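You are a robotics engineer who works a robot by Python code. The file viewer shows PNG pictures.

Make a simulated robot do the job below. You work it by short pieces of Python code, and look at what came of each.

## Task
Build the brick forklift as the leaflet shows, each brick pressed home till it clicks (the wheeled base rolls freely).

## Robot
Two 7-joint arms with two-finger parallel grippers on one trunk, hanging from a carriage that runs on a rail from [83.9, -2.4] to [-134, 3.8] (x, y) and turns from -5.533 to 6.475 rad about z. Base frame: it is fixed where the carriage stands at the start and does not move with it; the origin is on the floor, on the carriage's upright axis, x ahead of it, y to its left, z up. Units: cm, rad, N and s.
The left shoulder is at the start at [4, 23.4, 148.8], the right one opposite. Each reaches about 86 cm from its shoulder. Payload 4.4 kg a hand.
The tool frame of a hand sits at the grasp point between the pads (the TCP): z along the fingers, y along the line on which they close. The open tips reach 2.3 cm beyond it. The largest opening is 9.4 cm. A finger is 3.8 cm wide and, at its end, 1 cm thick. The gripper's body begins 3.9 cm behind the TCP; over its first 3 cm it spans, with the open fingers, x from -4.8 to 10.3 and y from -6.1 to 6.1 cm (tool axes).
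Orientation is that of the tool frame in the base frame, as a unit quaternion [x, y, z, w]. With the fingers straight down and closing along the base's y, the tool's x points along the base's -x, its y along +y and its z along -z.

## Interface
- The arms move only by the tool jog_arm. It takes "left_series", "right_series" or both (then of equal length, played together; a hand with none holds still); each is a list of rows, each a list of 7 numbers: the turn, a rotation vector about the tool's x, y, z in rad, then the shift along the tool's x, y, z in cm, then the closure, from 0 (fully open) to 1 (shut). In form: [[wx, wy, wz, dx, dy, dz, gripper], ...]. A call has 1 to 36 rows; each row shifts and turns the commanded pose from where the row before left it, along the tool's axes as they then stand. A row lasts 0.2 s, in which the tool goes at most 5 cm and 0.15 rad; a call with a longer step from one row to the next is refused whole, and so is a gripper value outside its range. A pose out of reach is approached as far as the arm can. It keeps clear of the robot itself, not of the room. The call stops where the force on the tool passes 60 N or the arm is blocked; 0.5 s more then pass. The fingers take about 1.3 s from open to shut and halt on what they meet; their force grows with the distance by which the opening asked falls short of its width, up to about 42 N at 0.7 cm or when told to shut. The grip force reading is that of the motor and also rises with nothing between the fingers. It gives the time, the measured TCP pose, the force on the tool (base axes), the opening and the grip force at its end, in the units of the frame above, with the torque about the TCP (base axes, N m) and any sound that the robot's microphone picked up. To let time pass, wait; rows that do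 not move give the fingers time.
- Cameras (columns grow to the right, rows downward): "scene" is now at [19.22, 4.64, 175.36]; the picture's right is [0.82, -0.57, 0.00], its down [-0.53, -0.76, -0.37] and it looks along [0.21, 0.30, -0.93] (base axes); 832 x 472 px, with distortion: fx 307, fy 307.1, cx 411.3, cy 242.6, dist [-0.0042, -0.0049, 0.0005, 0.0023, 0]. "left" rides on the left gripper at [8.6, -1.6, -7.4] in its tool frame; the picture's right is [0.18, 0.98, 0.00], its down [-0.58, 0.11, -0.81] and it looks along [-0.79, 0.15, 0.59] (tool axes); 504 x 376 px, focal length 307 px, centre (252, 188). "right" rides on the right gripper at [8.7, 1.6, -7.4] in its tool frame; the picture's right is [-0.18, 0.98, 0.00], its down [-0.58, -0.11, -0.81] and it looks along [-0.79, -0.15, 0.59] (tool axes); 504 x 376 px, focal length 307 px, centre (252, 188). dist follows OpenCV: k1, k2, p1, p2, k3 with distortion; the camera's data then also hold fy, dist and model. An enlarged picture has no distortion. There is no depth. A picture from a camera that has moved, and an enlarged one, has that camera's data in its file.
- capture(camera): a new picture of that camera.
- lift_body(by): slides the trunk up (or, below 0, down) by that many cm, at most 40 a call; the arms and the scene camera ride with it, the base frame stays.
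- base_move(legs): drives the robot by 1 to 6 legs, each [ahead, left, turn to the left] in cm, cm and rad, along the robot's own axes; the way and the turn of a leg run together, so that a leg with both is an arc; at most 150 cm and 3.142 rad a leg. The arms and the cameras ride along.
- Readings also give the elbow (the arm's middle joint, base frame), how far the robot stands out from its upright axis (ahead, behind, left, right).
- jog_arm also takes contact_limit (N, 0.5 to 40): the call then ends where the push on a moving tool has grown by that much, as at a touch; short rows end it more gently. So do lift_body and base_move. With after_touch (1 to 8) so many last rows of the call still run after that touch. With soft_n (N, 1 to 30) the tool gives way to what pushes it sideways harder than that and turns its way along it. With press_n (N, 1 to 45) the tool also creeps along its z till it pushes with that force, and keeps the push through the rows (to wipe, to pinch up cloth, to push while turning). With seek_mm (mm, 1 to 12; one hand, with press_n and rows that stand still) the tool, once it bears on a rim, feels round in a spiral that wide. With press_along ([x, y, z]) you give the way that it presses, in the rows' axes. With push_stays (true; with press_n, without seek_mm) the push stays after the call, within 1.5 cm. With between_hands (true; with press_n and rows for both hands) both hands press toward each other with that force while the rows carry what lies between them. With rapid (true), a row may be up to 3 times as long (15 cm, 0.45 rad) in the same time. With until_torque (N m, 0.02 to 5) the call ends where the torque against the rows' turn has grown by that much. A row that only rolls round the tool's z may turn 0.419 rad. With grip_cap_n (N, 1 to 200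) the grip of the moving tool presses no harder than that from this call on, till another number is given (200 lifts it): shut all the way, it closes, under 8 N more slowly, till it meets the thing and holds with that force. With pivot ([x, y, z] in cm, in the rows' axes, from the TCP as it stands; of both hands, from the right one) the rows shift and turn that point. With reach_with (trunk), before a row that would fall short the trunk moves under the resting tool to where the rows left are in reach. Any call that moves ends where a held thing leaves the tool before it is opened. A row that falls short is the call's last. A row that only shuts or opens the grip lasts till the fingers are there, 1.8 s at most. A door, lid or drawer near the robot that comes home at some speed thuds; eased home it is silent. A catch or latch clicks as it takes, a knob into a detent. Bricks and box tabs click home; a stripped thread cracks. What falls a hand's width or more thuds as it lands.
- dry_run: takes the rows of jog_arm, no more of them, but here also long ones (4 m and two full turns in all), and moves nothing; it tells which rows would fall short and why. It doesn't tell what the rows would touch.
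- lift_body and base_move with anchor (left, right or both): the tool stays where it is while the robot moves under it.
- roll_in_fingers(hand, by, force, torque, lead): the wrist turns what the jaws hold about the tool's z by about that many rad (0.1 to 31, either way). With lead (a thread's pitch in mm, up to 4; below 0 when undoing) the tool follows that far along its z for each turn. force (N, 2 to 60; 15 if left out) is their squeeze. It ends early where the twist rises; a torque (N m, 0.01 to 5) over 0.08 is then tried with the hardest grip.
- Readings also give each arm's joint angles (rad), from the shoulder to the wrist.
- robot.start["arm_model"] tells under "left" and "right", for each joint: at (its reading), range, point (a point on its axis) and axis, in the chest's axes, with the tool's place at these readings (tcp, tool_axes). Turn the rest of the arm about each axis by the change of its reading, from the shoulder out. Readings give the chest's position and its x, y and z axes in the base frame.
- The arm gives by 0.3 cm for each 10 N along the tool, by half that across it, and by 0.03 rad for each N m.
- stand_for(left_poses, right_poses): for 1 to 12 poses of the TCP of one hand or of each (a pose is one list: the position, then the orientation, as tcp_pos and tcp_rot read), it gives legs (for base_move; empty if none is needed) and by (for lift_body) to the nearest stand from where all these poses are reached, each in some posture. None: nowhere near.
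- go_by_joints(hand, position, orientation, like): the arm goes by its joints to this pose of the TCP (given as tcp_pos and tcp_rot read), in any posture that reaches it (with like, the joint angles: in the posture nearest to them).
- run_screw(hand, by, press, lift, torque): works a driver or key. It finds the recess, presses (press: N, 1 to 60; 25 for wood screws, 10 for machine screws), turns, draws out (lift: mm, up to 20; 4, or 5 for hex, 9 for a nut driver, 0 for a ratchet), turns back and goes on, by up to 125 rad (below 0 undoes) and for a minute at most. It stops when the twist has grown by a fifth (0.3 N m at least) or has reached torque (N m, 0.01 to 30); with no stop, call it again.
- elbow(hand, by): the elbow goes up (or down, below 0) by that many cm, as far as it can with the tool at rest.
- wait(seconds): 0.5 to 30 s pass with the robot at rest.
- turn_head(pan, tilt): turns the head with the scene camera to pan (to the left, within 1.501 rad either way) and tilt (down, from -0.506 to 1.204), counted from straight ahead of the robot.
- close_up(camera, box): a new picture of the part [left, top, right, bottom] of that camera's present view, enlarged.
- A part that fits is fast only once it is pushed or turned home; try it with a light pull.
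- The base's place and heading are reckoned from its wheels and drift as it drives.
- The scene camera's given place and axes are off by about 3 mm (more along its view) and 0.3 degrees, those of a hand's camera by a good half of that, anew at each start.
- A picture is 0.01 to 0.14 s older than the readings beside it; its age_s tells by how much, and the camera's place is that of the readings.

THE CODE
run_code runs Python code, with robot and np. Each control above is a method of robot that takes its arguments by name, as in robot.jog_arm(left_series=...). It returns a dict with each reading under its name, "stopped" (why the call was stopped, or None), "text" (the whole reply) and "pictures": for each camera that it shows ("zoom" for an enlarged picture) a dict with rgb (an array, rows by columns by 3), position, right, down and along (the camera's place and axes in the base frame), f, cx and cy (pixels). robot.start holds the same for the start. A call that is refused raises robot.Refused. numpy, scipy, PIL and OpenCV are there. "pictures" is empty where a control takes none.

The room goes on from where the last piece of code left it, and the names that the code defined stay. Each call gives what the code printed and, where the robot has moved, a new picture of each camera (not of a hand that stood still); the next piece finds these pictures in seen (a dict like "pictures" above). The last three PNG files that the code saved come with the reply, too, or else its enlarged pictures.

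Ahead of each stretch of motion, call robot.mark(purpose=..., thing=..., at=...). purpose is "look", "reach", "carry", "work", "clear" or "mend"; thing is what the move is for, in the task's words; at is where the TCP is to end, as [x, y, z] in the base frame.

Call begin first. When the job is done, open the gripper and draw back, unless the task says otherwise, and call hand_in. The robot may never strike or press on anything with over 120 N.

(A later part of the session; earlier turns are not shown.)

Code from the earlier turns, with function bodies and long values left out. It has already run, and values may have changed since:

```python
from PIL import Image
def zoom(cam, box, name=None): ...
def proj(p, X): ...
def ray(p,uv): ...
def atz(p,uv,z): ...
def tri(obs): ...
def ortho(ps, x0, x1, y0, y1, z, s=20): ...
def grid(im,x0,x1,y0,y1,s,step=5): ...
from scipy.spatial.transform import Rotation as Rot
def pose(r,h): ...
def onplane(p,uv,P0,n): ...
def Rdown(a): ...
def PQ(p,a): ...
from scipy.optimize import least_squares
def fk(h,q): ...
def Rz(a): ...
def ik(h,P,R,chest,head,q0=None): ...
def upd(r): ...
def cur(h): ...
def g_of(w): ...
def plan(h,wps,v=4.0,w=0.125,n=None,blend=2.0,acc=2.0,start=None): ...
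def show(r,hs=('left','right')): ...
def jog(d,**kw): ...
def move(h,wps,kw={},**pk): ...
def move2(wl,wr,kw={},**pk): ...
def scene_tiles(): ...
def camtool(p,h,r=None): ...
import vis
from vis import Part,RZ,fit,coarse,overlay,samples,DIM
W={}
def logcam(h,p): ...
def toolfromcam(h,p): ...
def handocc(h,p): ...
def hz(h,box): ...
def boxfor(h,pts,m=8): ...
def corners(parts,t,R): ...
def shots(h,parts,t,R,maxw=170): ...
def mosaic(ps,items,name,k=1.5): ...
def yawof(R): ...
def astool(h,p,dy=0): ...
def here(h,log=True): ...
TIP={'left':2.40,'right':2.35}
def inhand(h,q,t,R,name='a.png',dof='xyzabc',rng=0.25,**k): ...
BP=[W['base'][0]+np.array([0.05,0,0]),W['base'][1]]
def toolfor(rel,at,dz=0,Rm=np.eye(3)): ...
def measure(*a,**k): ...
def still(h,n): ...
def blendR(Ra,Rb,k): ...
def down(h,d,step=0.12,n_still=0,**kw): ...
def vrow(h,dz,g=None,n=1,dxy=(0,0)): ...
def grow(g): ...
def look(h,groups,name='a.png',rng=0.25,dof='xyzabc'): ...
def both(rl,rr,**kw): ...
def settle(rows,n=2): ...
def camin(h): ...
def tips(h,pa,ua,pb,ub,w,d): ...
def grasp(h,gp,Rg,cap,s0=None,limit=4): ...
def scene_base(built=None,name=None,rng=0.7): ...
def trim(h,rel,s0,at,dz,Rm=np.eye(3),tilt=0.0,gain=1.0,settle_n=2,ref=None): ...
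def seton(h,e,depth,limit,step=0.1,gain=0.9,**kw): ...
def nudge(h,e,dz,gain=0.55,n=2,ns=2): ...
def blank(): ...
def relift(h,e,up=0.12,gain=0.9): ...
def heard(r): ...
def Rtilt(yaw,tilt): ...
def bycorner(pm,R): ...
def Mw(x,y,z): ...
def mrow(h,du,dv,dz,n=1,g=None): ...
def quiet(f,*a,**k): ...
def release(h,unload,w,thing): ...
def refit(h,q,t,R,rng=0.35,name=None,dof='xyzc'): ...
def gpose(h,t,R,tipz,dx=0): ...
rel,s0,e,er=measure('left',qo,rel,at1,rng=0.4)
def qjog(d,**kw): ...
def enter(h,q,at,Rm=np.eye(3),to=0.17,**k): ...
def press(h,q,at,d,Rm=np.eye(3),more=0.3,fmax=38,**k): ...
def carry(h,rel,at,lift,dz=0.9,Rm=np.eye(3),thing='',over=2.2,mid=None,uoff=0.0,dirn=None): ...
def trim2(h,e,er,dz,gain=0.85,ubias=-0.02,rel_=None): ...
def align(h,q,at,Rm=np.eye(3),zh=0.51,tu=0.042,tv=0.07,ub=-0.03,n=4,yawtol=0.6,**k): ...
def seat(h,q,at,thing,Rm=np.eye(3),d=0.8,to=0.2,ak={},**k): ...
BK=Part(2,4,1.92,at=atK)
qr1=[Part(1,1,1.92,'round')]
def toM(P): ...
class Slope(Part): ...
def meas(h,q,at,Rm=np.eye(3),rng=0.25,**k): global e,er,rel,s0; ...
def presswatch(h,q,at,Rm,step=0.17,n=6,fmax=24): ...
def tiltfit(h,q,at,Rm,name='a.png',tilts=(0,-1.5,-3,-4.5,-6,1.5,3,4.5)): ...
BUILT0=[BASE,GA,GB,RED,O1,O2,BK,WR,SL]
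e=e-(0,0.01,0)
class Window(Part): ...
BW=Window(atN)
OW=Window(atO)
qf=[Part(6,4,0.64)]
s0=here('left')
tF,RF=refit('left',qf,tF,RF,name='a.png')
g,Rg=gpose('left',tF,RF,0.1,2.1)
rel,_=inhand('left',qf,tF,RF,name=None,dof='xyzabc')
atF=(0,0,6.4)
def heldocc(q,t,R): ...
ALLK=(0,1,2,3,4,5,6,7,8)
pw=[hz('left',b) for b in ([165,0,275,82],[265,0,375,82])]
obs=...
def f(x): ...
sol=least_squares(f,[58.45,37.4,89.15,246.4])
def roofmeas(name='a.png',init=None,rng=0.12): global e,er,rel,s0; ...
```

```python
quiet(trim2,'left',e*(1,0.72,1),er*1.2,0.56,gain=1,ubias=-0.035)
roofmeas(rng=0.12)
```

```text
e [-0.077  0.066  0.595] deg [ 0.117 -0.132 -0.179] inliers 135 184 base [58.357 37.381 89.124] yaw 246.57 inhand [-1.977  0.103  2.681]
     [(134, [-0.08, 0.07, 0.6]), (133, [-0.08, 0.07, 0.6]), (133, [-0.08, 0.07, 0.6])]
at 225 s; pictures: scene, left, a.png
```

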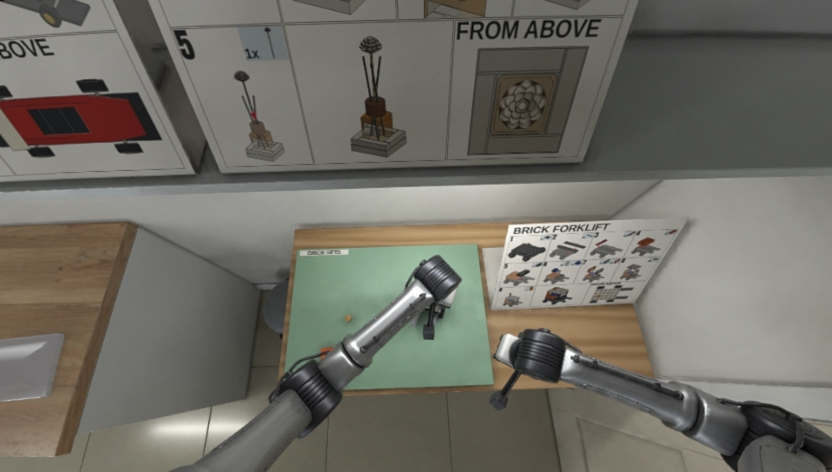

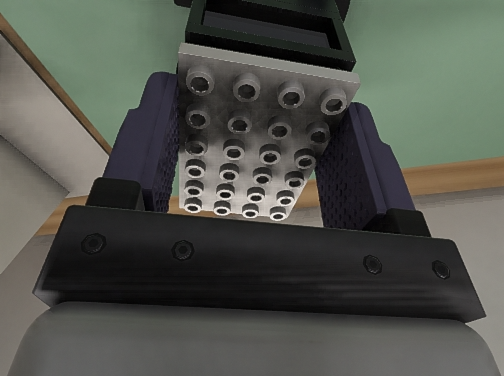

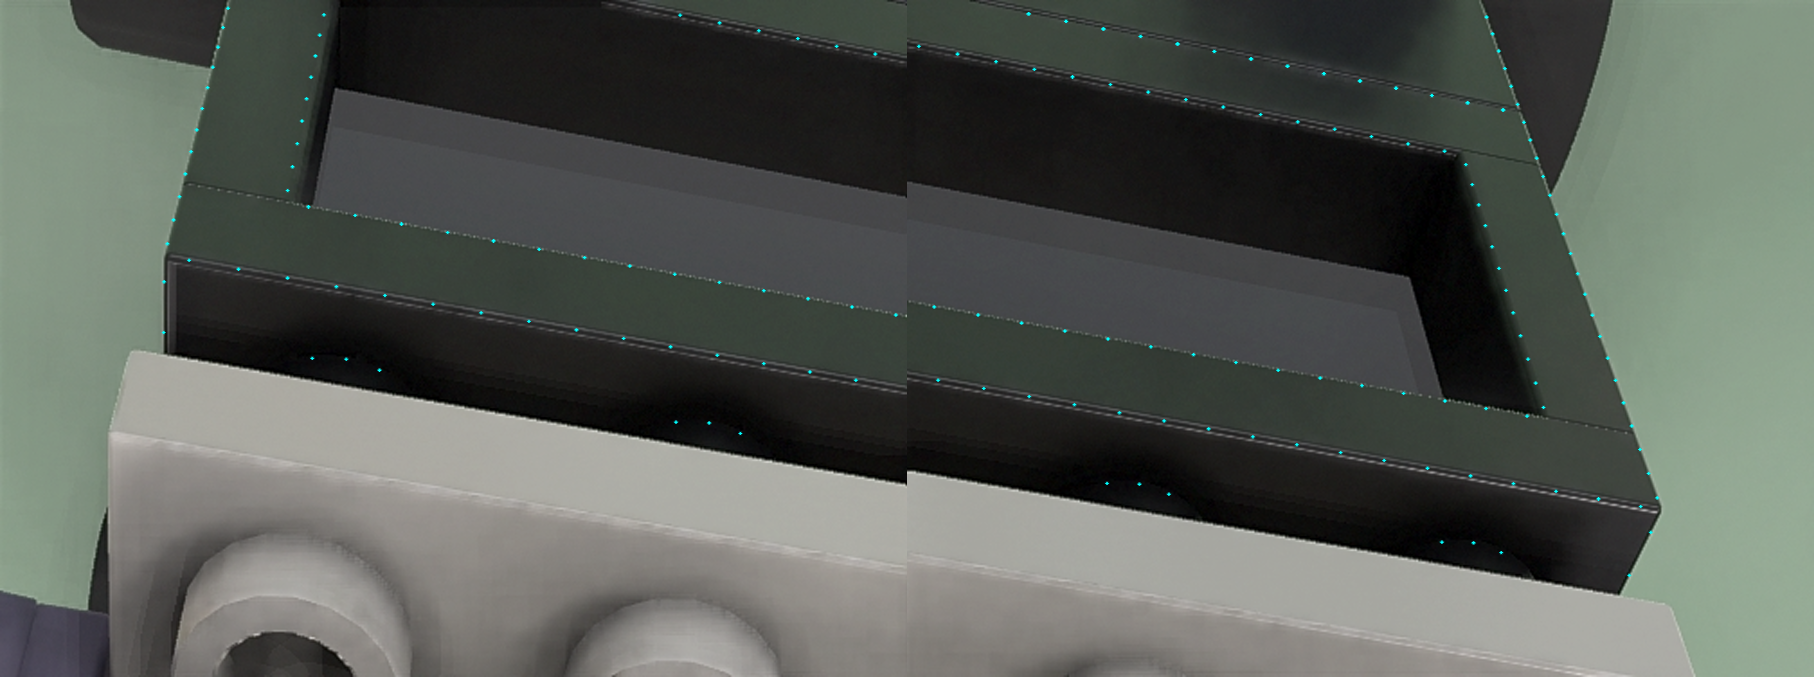

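```python
r=qjog({'left':mrow('left',0.045,-0.04,-0.12,2)+still('left',2)})
roofmeas(name=None,rng=0.12);blank()
```

```text
t 225.9 F [-0.4, 1.2, 0.0] T [0.02, -0.03, -0.03]  
  e [0.11  0.117 0.618] deg [ 0.222 -0.086 -0.331] inliers 156 195 base [58.35  37.483 89.166] yaw 246.73 inhand [-1.976  0.103  2.681]
     [(155, [0.08, 0.08, 0.55]), (155, [0.08, 0.08, 0.55]), (154, [0.08, 0.08, 0.55])]
at 226 s; pictures: scene, z.png
```

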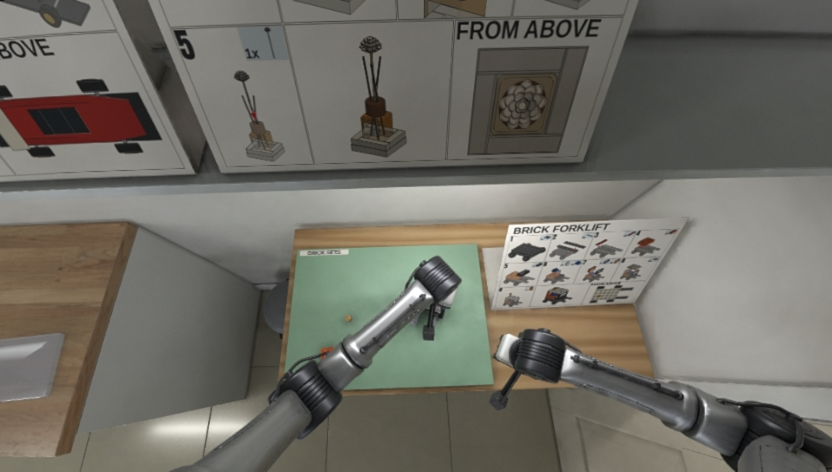

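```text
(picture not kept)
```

```python
def roofmeas(name='a.png',init=None,rng=0.12):
    global rel,s0,e,er
    h='left';tt,Rt=here(h);tp,Rp=tt+Rt@rel[0],Rt@rel[1]
    ps=[hz(h,b) for b in ([165,0,249,63],[285,10,369,73],[225,0,309,63],[165,35,275,117],[255,45,365,127],[170,110,320,222])]
    tp,Rp,_=fit(qf,tp,Rp,ps,'xyzabc',verbose=False);oc=heldocc(qf,tp,Rp);pw=ps[:3];mod=[BK,BW]
    KK=(3,4,5,6,7);R0=RZ(yawof(BP[1])) if init is None else init[1];t0=BP[0] if init is None else init[0];cands=[]
    for du in np.arange(-rng,rng+1e-6,0.12):
      for dv in np.arange(-rng,rng+1e-6,0.12):
        for dz in (-0.12,0,0.12):
            try: a,b,M=fit(mod,t0+R0@np.array([du,dv,dz]),R0,pw,'xyzc',oc,kinds=KK,verbose=False,Ls=(0.1,0.07,0.05,0.04,0.03))
            except Exception: continue
            n=sum(np.exp(-0.5*(vis.resid(m,a,b)/0.008)**2).sum()+2*np.exp(-0.5*(vis.resid(m,a,b)[m['K']==5]/0.008)**2).sum() for m in M);cands.append((round(n),a,b,sum(m['N'] for m in M)))
    cands.sort(key=lambda c:-c[0]);n,tb,Rb,N=cands[0];BP[0],BP[1]=tb,Rb
    rel=(Rt.T@(tp-tt),Rt.T@Rp);s0=(tt,Rt);e=Rb.T@(tp-tb)-np.array(atF);er=np.degrees(Rot.from_matrix(Rb.T@Rp).as_rotvec())
    print('  e',e,'deg',er,'score',n,N,'base',tb,'yaw %.2f'%yawof(Rb),'inhand',rel[0]);print('    ',[(c[0],(Rb.T@(tp-c[1])-atF).round(2).tolist()) for c in cands[1:5]])
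    if name: Image.fromarray(np.hstack([overlay(p,[(mod,tb,Rb),(qf,tp,Rp)],None,1.8,oc) for p in pw[:2]])).save(name)
roofmeas()
```

```text
e [0.062 0.079 0.529] deg [ 0.192 -0.081 -0.158] score 186 186 base [58.37  37.433 89.247] yaw 246.57 inhand [-1.985  0.105  2.69 ]
     [(186, [0.06, 0.08, 0.53]), (186, [0.06, 0.08, 0.53]), (186, [0.06, 0.08, 0.53]), (186, [0.06, 0.08, 0.53])]
at 226 s; pictures: a.png
```

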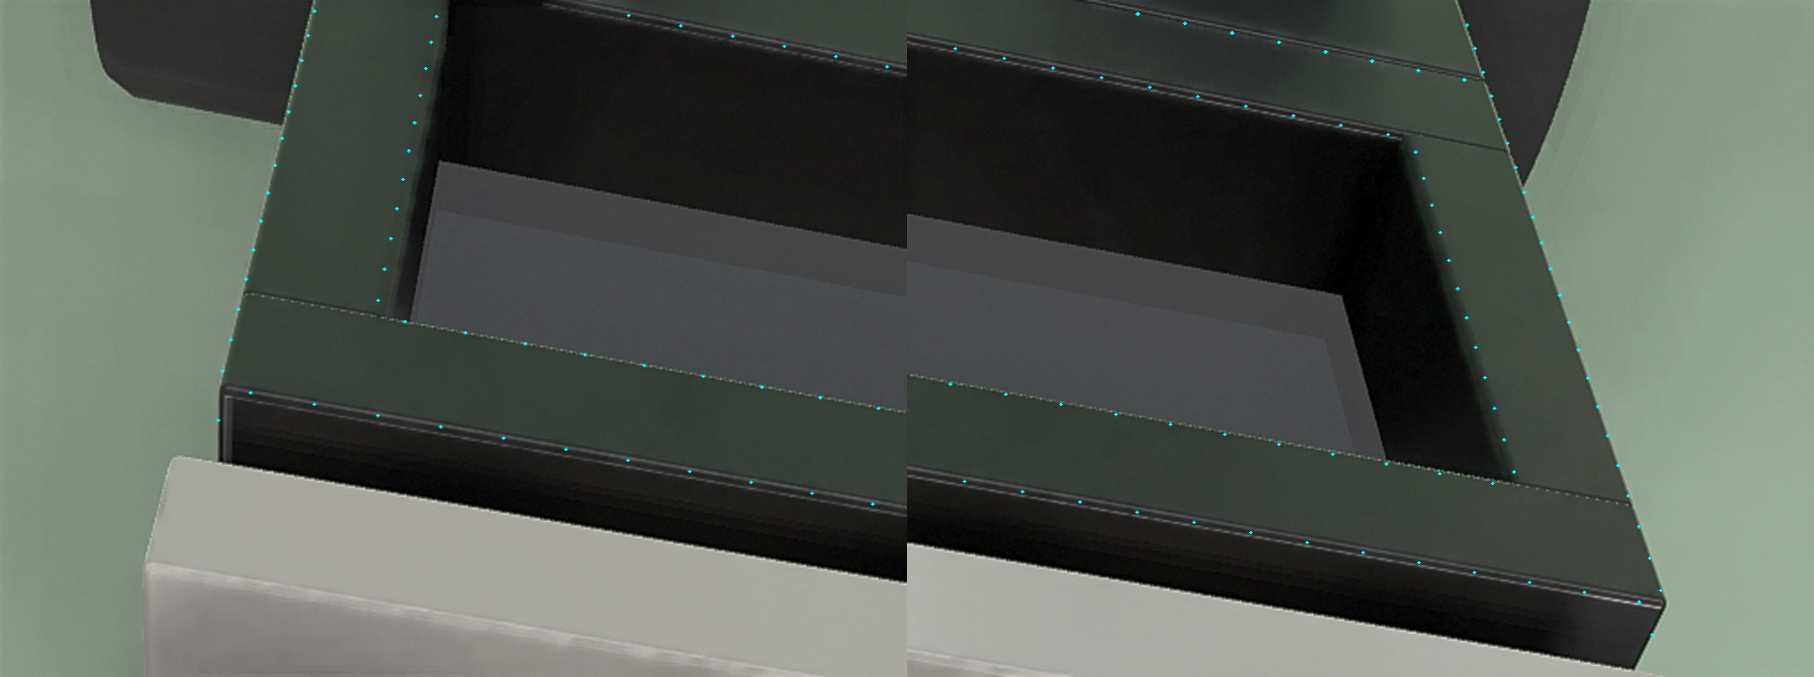

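```python
r=qjog({'left':mrow('left',-0.055,-0.05,-0.05,2)+still('left',2)})
roofmeas(name=None,rng=0.12);blank()
```

```text
t 226.8 F [0.0, -0.6, 0.0] T [0.01, -0.01, 0.03]  
  e [ 0.009  0.034 -0.276] deg [ 0.07  -0.25  -0.237] score 175 182 base [58.303 37.401 89.757] yaw 246.69 inhand [-1.985  0.104  2.69 ]
     [(175, [0.01, 0.03, -0.28]), (175, [0.01, 0.03, -0.28]), (174, [0.01, 0.03, -0.28]), (174, [0.01, 0.03, -0.28])]
at 227 s; pictures: scene, z.png
```

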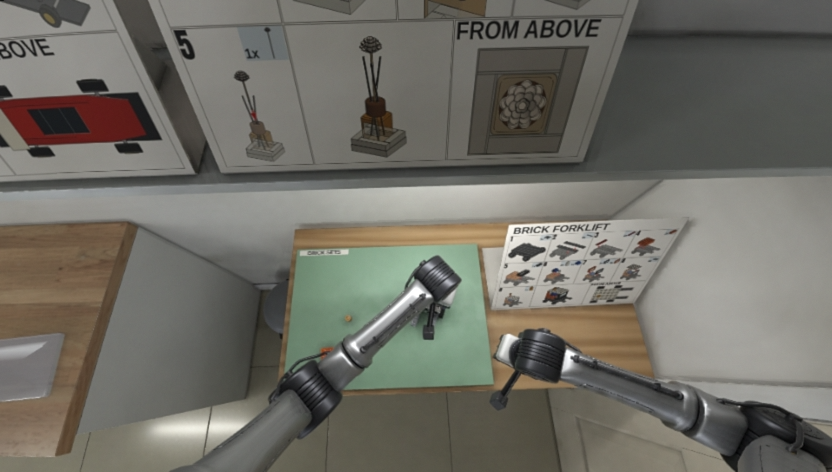

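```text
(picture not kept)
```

```python
def roofmeas(name='a.png',rng=0.12):
    global rel,s0,e,er
    h='left';tt,Rt=here(h);tp,Rp=tt+Rt@rel[0],Rt@rel[1]
    ps=[hz(h,b) for b in ([165,0,249,63],[285,10,369,73],[225,0,309,63],[165,35,275,117],[255,45,365,127],[170,110,320,222])]
    tp,Rp,_=fit(qf,tp,Rp,ps,'xyzabc',verbose=False);oc=heldocc(qf,tp,Rp);pw=ps[:3];mod=[BK,BW]
    KK=(3,4,5,6,7);R0=RZ(yawof(BP[1]));t0=BP[0].copy();t0[2]=89.17;cands=[]
    for du in np.arange(-rng,rng+1e-6,0.12):
      for dv in np.arange(-rng,rng+1e-6,0.12):
        for dz in (-0.12,0,0.12):
            try: a,b,M=fit(mod,t0+R0@np.array([du,dv,dz]),R0,pw,'xyzc',oc,kinds=KK,verbose=False,Ls=(0.1,0.07,0.05,0.04,0.03))
            except Exception: continue
            if abs(a[2]-89.17)>0.28: continue
            n=sum(np.exp(-0.5*(vis.resid(m,a,b)/0.008)**2).sum()+2*np.exp(-0.5*(vis.resid(m,a,b)[m['K']==5]/0.008)**2).sum() for m in M);cands.append((round(n),a,b,sum(m['N'] for m in M)))
    cands.sort(key=lambda c:-c[0]);n,tb,Rb,N=cands[0];BP[0],BP[1]=tb,Rb
    rel=(Rt.T@(tp-tt),Rt.T@Rp);s0=(tt,Rt);e=Rb.T@(tp-tb)-np.array(atF);er=np.degrees(Rot.from_matrix(Rb.T@Rp).as_rotvec())
    print('  e',e,'deg',er,'score',n,N,'base',tb,'yaw %.2f'%yawof(Rb),'inhand',rel[0]);print('    ',[(c[0],(Rb.T@(tp-c[1])-atF).round(2).tolist()) for c in cands[1:4]])
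    if name: Image.fromarray(np.hstack([overlay(p,[(mod,tb,Rb)],None,1.8,oc) for p in pw[:2]])).save(name)
roofmeas()
```

```text
e [-0.011  0.008  0.354] deg [ 0.068 -0.256  0.1  ] score 172 185 base [58.318 37.371 89.127] yaw 246.35 inhand [-1.984  0.103  2.689]
     [(172, [-0.01, 0.01, 0.35]), (172, [-0.01, 0.01, 0.36]), (172, [-0.01, 0.01, 0.35])]
at 227 s; pictures: a.png
```

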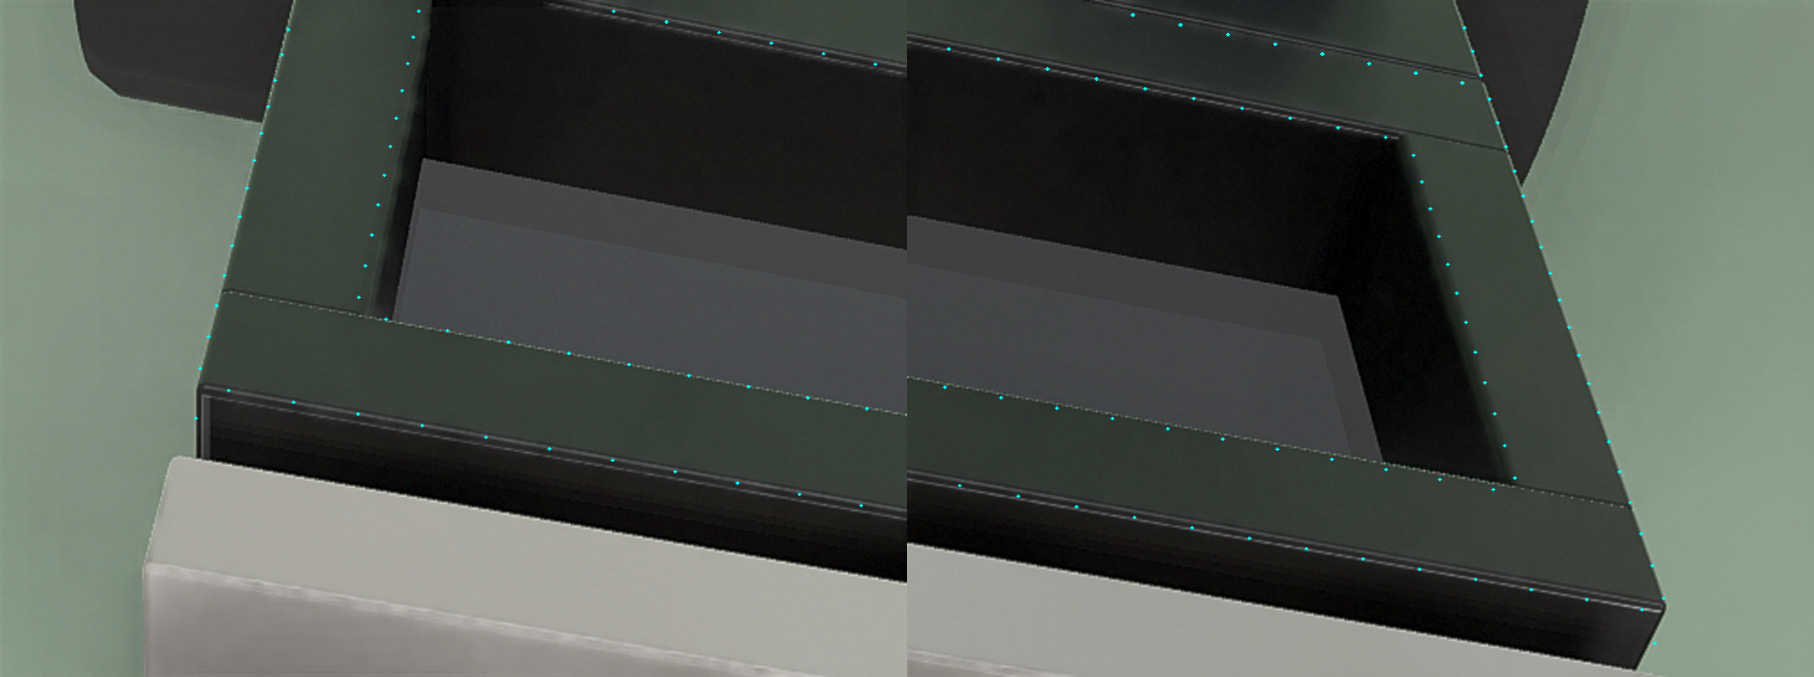

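```python
robot.mark(purpose='work',thing='white 4x6 roof plate',at=list(map(float,toolfor(rel,atF)[0])))
def roofpush(d,wy,n):
    rows=[list(x) for x in vrow('left',-d,None,n)]
    for x in rows: x[1]=wy/n
    r=qjog({'left':rows+still('left',1)});print('   load centre ahead of TCP: %.2f'%(np.cross([0,0,1],r['left_torque'])@cur('left')[1][:,0]/max(r['left_wrist_force'][2],1)*100));return r
r=roofpush(0.42,0.005,3);roofmeas(name=None,rng=0.24);blank()
```

```text
t 227.8 F [0.8, -0.1, 8.0] T [0.19, -0.13, 0.0]  
   load centre ahead of TCP: -2.83
  e [-0.018  0.005  0.286] deg [-0.038 -0.098 -0.148] score 168 186 base [58.325 37.48  89.055] yaw 246.47 inhand [-1.986  0.103  2.689]
     [(166, [-0.01, 0.01, 0.29]), (166, [-0.02, 0.01, 0.29]), (165, [-0.01, 0.01, 0.3])]
at 228 s; pictures: scene, z.png
```

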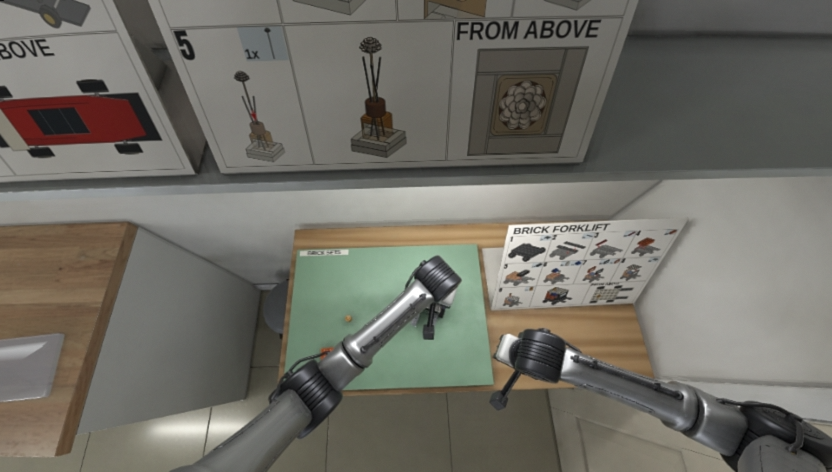

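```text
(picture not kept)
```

```python
r=roofpush(0.75,0.007,5);print([l for l in r['text'].split('\n') if 'heard' in l]);roofmeas(rng=0.24)
```

```text
t 229.4 F [-0.1, -0.3, 21.1] T [0.28, -0.11, 0.02]  
   load centre ahead of TCP: -1.42
[]
  e [-0.007  0.005  0.125] deg [-0.149  0.186 -0.092] score 194 191 base [58.475 37.684 89.141] yaw 246.46 inhand [-1.985  0.105  2.689]
     [(192, [-0.01, 0.01, 0.12]), (191, [-0.01, 0.0, 0.12]), (190, [-0.01, 0.01, 0.12])]
at 230 s; pictures: scene, a.png
```

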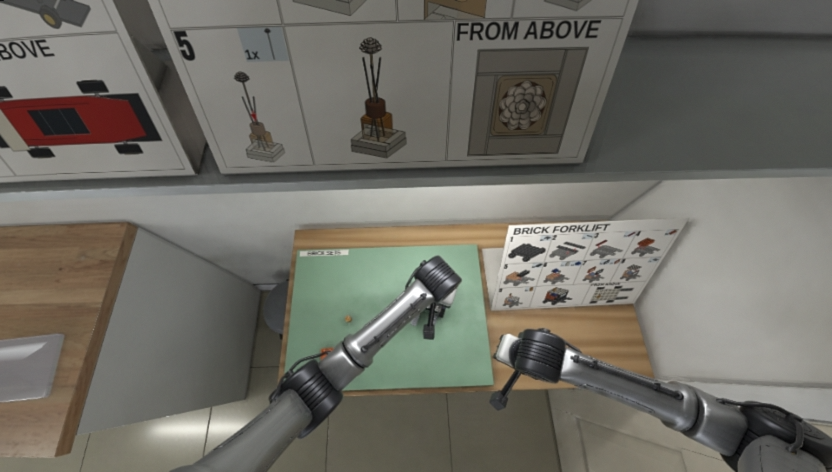

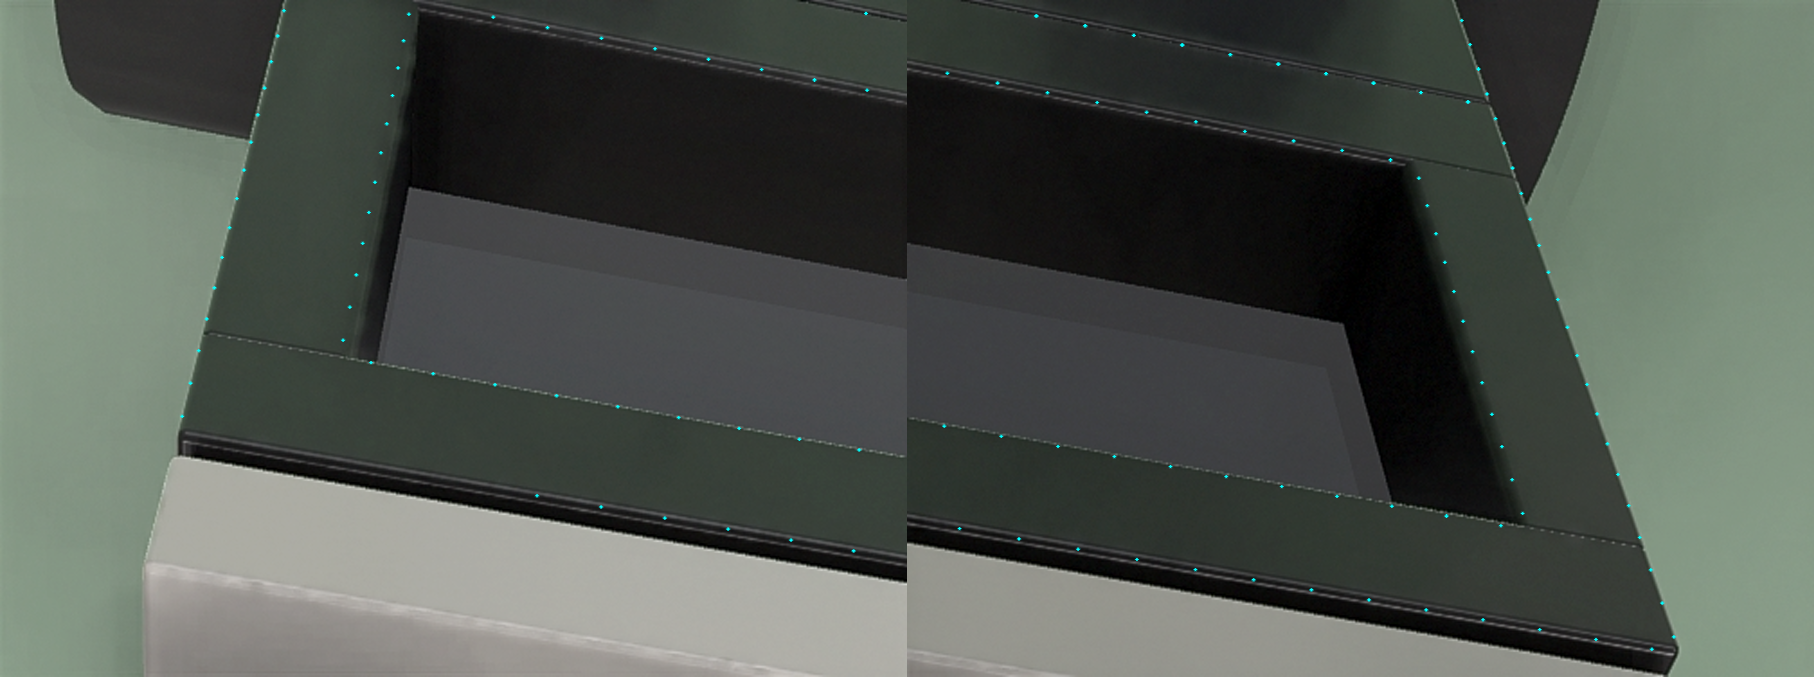

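```python
r=roofpush(0.4,0.008,3);print([l for l in r['text'].split('\n') if 'heard' in l]);roofmeas(rng=0.24)
```

```text
t 230.8 F [0.7, -0.8, 26.2] T [0.28, -0.03, 0.06]  CLICK
   load centre ahead of TCP: -1.02
['heard: click']
  e [-0.01   0.008 -0.019] deg [ 0.104 -0.013 -0.213] score 190 173 base [58.534 37.609 89.135] yaw 246.65 inhand [-1.989  0.106  2.669]
     [(190, [-0.01, 0.01, -0.02]), (190, [-0.01, 0.01, -0.02]), (189, [-0.01, 0.01, -0.02])]
at 231 s; pictures: scene, a.png
```

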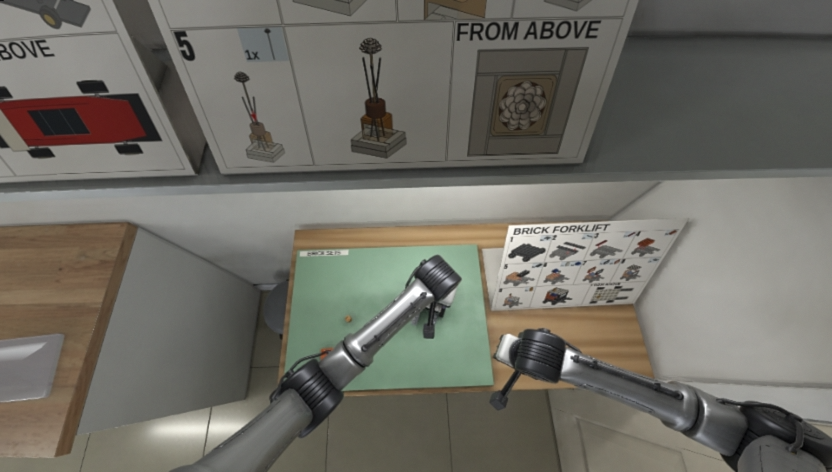

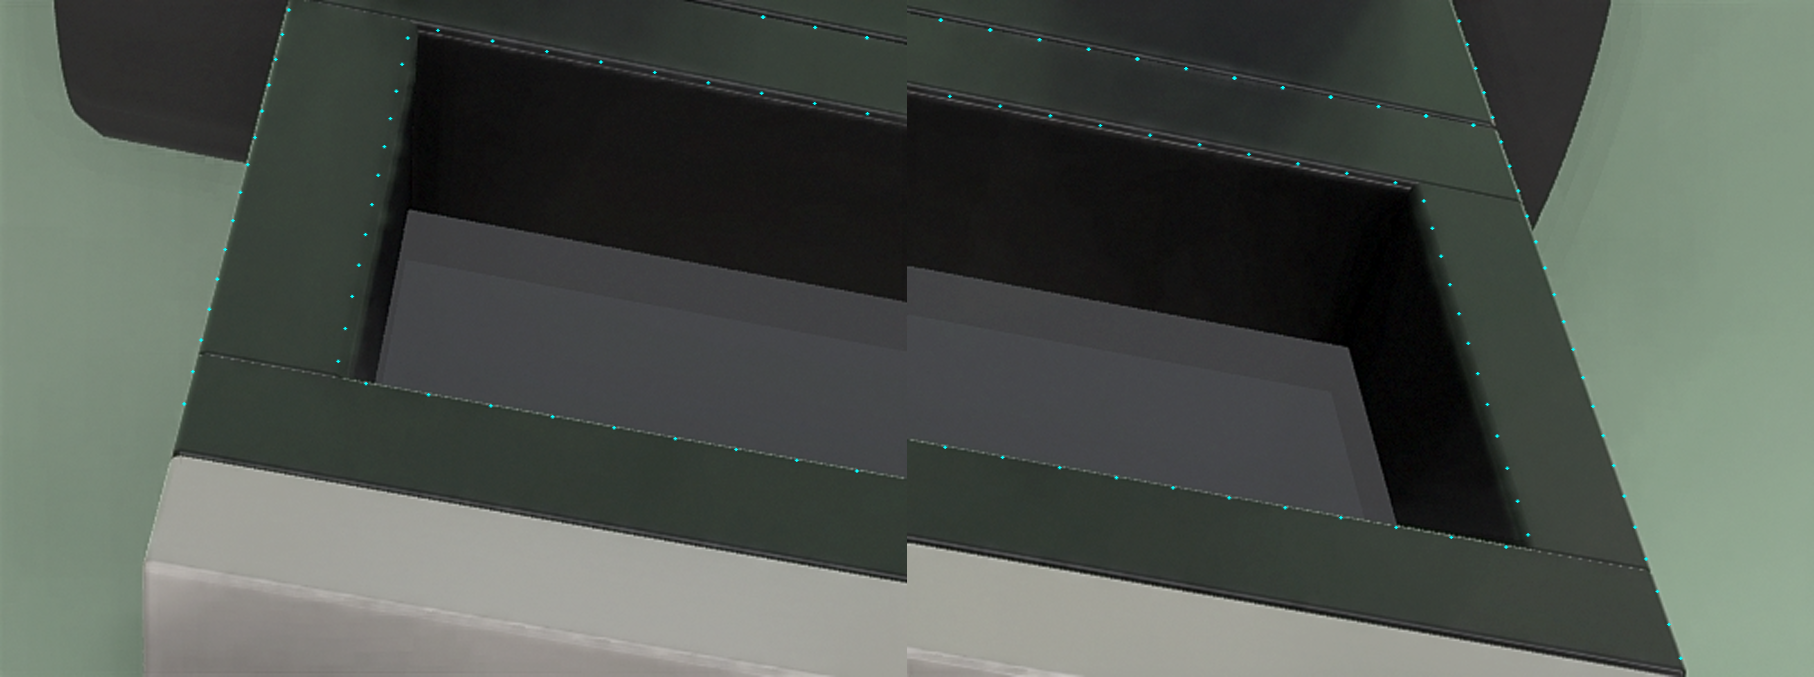

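```python
RFP=Part(6,4,0.64,at=atF);BUILT=BUILT0+[BW,OW,RFP]
t,R=cur('left');robot.mark(purpose='clear',thing='white 4x6 roof plate',at=[float(t[0]),float(t[1]),float(t[2]+3)])
rows=[list(x) for x in vrow('left',0.72,None,2)]
for x in rows: x[1]=-0.009
r=jog({'left':rows+grow(g_of(7.6))})
tM,RM=W['amber'][0]+(0.12,0.47,0.07),RZ(246)
g,Rg=gpose('left',tM,RM,0.65,-1.0)
robot.mark(purpose='reach',thing='amber round brick',at=list(map(float,g)))
s0=here('left')
r=jog({'left':settle(plan('left',[(s0[0]+(0,0,2.8),s0[1],None),((46,34.6,100.8),Rg,None),(g+(0.8,0,5.0),Rg,g_of(3.4)),(g+(0,0,2.3),Rg,None)],start=s0,acc=2.5,blend=1.5),3)})
tM,RM=refit('left',qr1,tM,RM,name='a.png',dof='xyz')
tb,Rb=scene_base(name='b.png');BP[0],BP[1]=tb,Rb
```

```text
t 232.1 stopped: None
left [57.6  35.47 97.82] yaw 246.49 z [-0.008 -0.003 -1.   ] F [-0.5, 0.1, -0.7] T [0.02, 0.0, 0.01] open 7.68 gf 0.1
  >> left joints allow a turn about the tool's z of: [4.363, -0.698]
t 235.5 stopped: None
left [35.02 33.98 91.39] yaw 246.01 z [ 0.007  0.004 -1.   ] F [-0.3, 0.0, -0.5] T [0.04, 0.01, 0.05] open 3.38 gf 0.1
  >> left joints allow a turn about the tool's z of: [4.538, -2.269]
fit [34.452 33.011 85.94 ] yaw 246.00 up [0. 0. 1.] n 125/126 mad 0.0063
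fit [58.352 36.918 89.16 ] yaw 246.31 up [0. 0. 1.] n 1338/1423 mad 0.0140
at 236 s; pictures: scene, left, a.png, b.png
```

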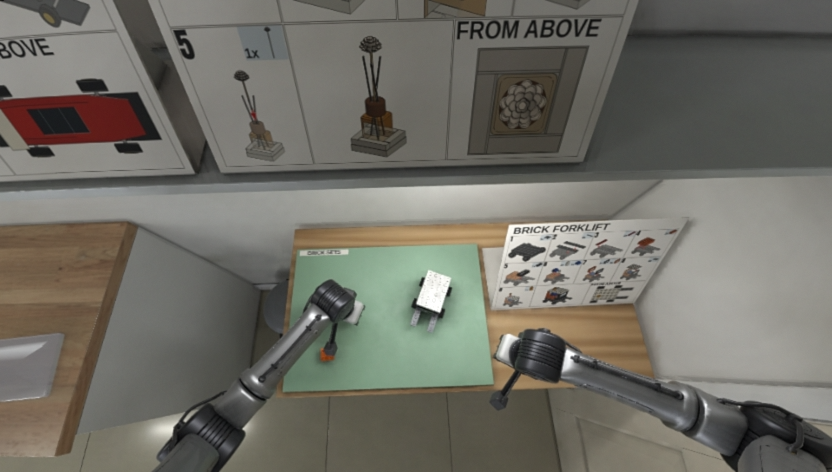

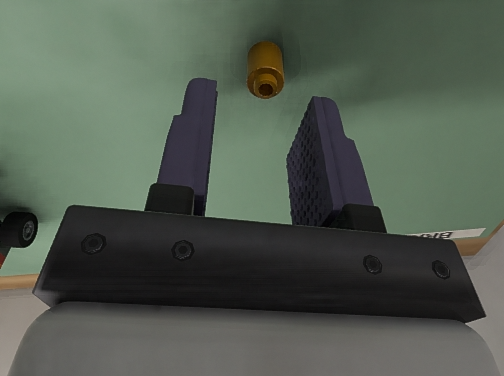

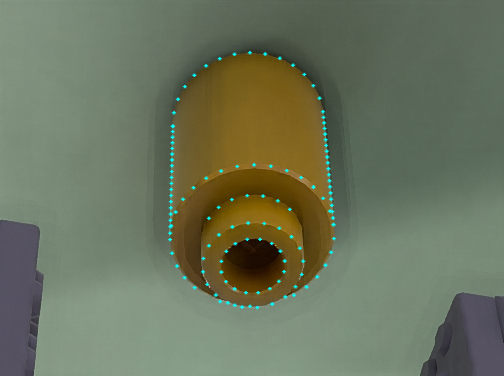

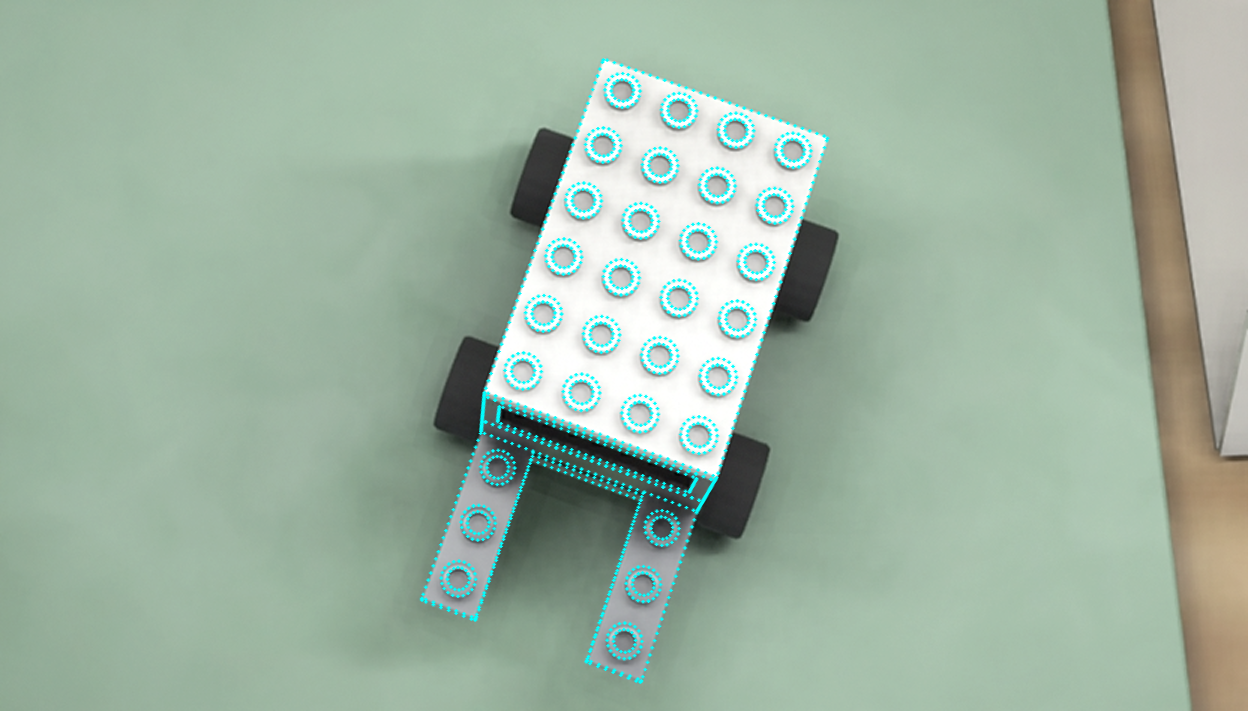

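```python
g,Rg=gpose('left',tM,RM,0.65,-1.0)
assert grasp('left',g,Rg,24)
rel,_=inhand('left',qr1,tM,RM,name=None,dof='xyz');rel=(rel[0],np.diag([1.,-1,-1]));print('tips above bottom',rel[0][2]-TIP['left'])
atM=(-2.4,-0.8,7.04);BP[0]=BP[0]+(-0.05,0.05,0)
def heldocc(q,t,R): return [(t,R,lo-0.25,hi+np.array([.25,.25,.5])) for x in q for lo,hi in x.boxes()]
r=carry('left',rel,atM,11.8,dz=1.0,thing='amber round brick',over=1.5)
meas('left',qr1,atM,rng=0.4,name='a.png',hdof='xyz',built=[RFP])
```

```text
t 237.1 stopped: None
left [34.79 33.87 89.22] yaw 245.92 z [-0.001 -0.006 -1.   ] F [0.6, -0.3, -0.5] T [0.0, 0.0, -0.02] open 3.38 gf 0.1
  >> left joints allow a turn about the tool's z of: [4.538, -2.443]
t 238.8 stopped: None
left [34.92 34.11 89.13] yaw 245.92 z [-0.001 -0.006 -1.   ] F [0.0, -0.4, 0.3] T [-0.04, -0.01, 0.01] open 1.44 gf 21.1
  >> left joints allow a turn about the tool's z of: [4.538, -2.443]
fit [34.339 33.189 85.883] yaw 246.00 up [0. 0. 1.] n 58/59 mad 0.0052
in hand [0.965 0.129 3.224] [-0.047 -0.236  0.054]
tips above bottom 0.6240856591442951
t 242.3 stopped: None
left [ 59.23  40.68 100.42] yaw 245.92 z [-0.003  0.001 -1.   ] F [0.0, 0.2, 0.3] T [0.01, 0.02, -0.02] open 1.44 gf 21.0
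  >> left joints allow a turn about the tool's z of: [4.189, -0.349]
  e [0.082 0.158 1.004] deg [-0.32  -0.161 -0.415] mad [0.0044, 0.005] ['71/71', '494/500'] inhand [0.956 0.125 3.241] base nose up -0.13 deg
at 242 s; pictures: scene, left, a.png
```

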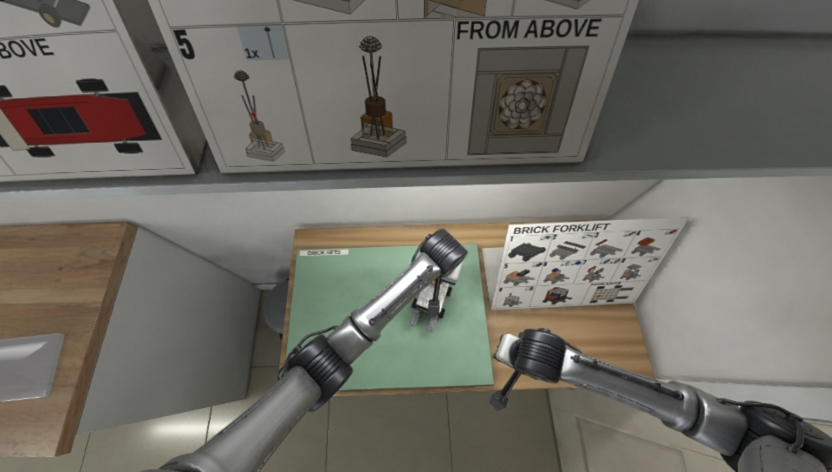

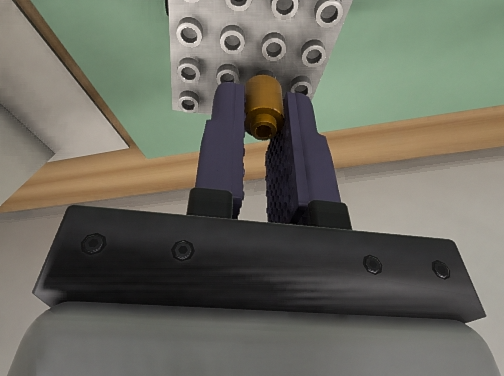

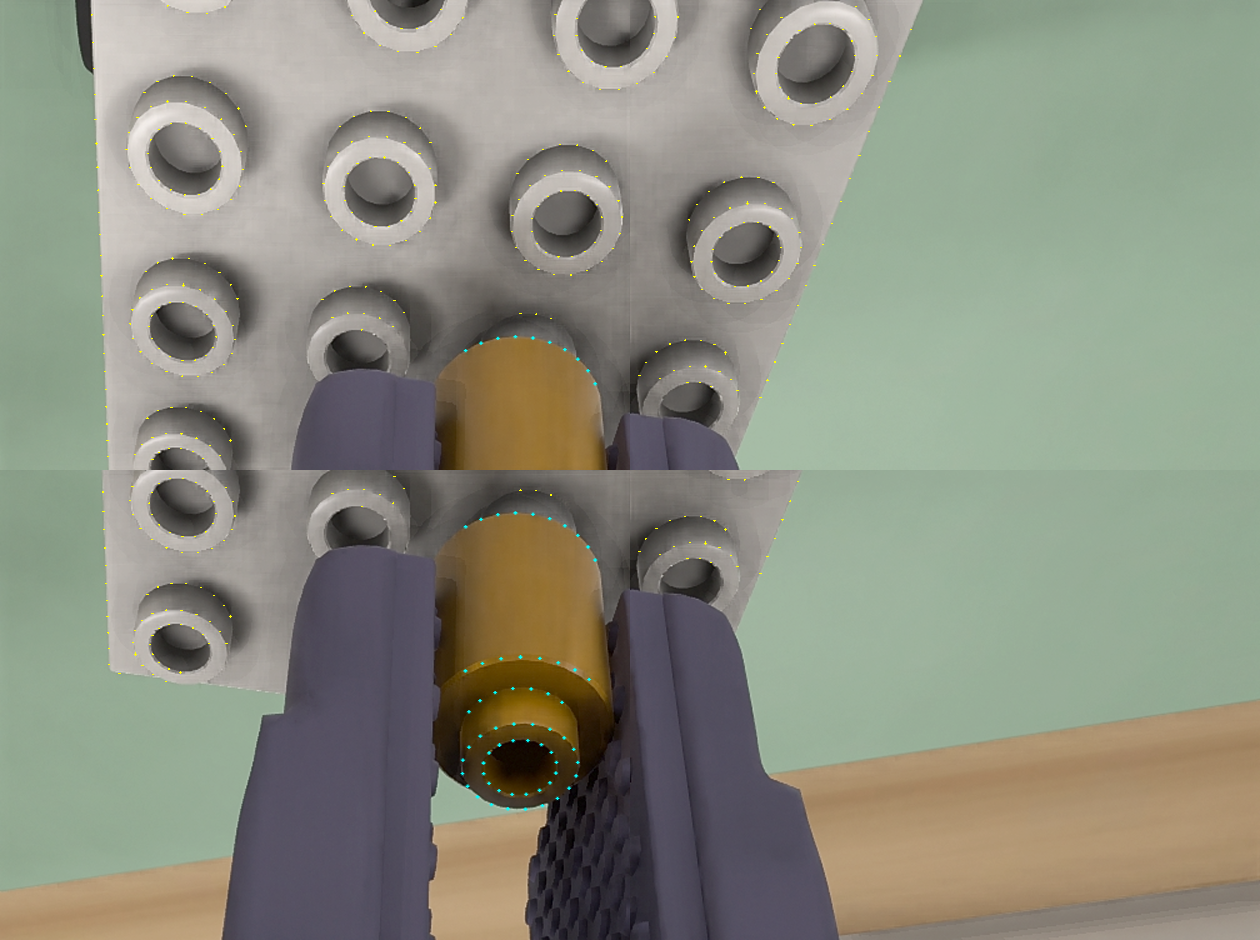

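```python
kw=dict(hdof='xyz',built=[RFP])
if align('left',qr1,atM,yawtol=10,ub=-0.05,tu=0.05,tv=0.065,**kw):
    robot.mark(purpose='work',thing='amber round brick',at=list(map(float,toolfor(rel,atM)[0])))
    if enter('left',qr1,atM,to=0.08,**kw): print(press('left',qr1,atM,0.5,fmax=28,**kw))
blank()
```

```text
e [-0.052  0.093  0.589] deg [-0.418 -0.08  -0.393] mad [0.0045, 0.0052] ['75/75', '489/496'] inhand [0.964 0.126 3.23 ] base nose up -0.13 deg
  e [-0.162 -0.066  0.464] deg [-0.428 -0.054 -0.421] mad [0.0044, 0.0054] ['72/72', '496/500'] inhand [0.953 0.128 3.245] base nose up -0.07 deg
  e [0.076 0.038 0.489] deg [-0.425 -0.054 -0.394] mad [0.0051, 0.005] ['74/75', '512/515'] inhand [0.959 0.127 3.239] base nose up -0.09 deg
  e [-0.013 -0.039  0.476] deg [-0.439 -0.09  -0.386] mad [0.0058, 0.0048] ['68/69', '504/506'] inhand [0.955 0.126 3.244] base nose up -0.13 deg
  t 247.6 F [-1.3, -0.7, 4.6] T [-0.01, 0.02, -0.01]  
  e [-0.027  0.008  0.319] deg [-0.464 -0.058 -0.412] mad [0.0069, 0.005] ['78/79', '520/523'] inhand [0.969 0.124 3.221] base nose up -0.17 deg
  t 248.8 F [-1.4, 1.3, 16.3] T [-0.11, 0.17, -0.01]  
  e [-0.096 -0.006  0.199] deg [-0.554  0.238 -0.052] mad [0.0046, 0.0056] ['80/84', '539/544'] inhand [0.888 0.145 3.318] base nose up 0.04 deg
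  t 249.5 F [-1.0, 0.1, 21.8] T [-0.12, 0.17, -0.04]  
  e [-0.145 -0.022  0.101] deg [-0.591  0.275 -0.023] mad [0.0043, 0.0052] ['75/75', '527/532'] inhand [0.822 0.16  3.382] base nose up 0.03 deg
(False, 21.8)
at 250 s; pictures: scene, left, z.png
```

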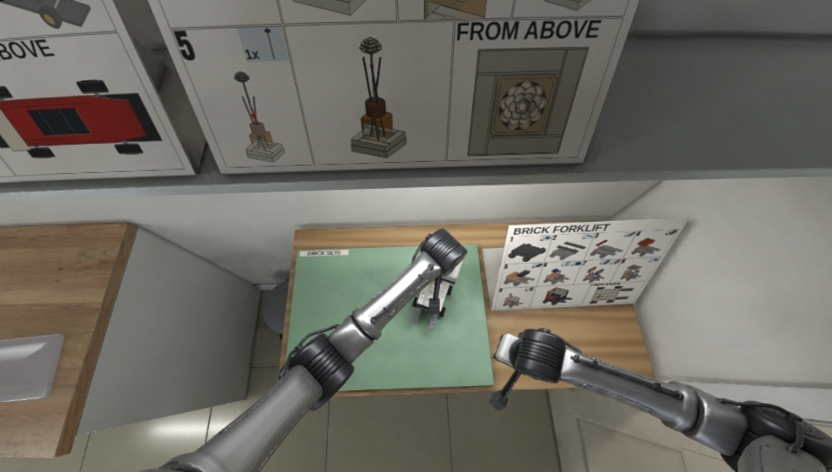

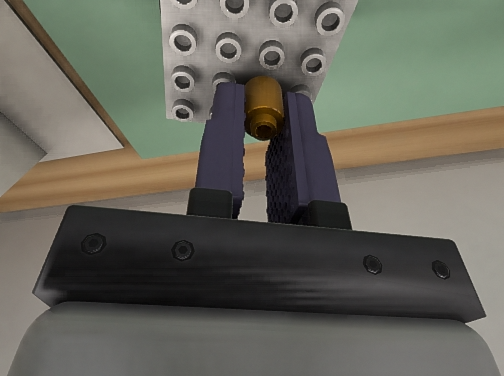

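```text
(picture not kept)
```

```python
p=hz('left',[222,68,306,145]);tt,Rt=here('left');tp,Rp=tt+Rt@rel[0],Rt@rel[1]
oc=p.pop('occ');p['occ']=[(a,b,np.array(lo)+(0,0.2,0),np.array(hi)-(0,0.2,0)) for a,b,lo,hi in oc[:6]]
res=[]
for dz in (0,0.12,0.25):
    a,b,_=fit(qr1,tp+(tt+Rt@camin('left')[0]-tp)/np.linalg.norm(tt+Rt@camin('left')[0]-tp)*dz*1.2,Rp,[p],'xyzab')
    print('  e',BP[1].T@(a-BP[0])-atM,'axis',BP[1].T@b[:,2],'inhand',Rt.T@(a-tt))
im=overlay(p,[(qr1,a,b)],None,1.9);Image.fromarray(np.hstack([overlay(p,[],None,1.9),im])).save('a.png')
```

```text
fit [58.769 40.509 96.369] yaw 246.32 up [ 0.001 -0.025  1.   ] n 79/82 mad 0.0064
  e [-0.084 -0.016  0.209] axis [0.024 0.016 1.   ] inhand [0.883 0.155 3.273]
fit [58.769 40.509 96.369] yaw 246.32 up [ 0.001 -0.025  1.   ] n 79/82 mad 0.0068
  e [-0.084 -0.016  0.209] axis [0.024 0.016 1.   ] inhand [0.882 0.155 3.273]
fit [58.769 40.508 96.369] yaw 246.32 up [ 0.001 -0.025  1.   ] n 79/82 mad 0.0065
  e [-0.084 -0.016  0.21 ] axis [0.024 0.016 1.   ] inhand [0.883 0.155 3.273]
at 250 s; pictures: a.png
```

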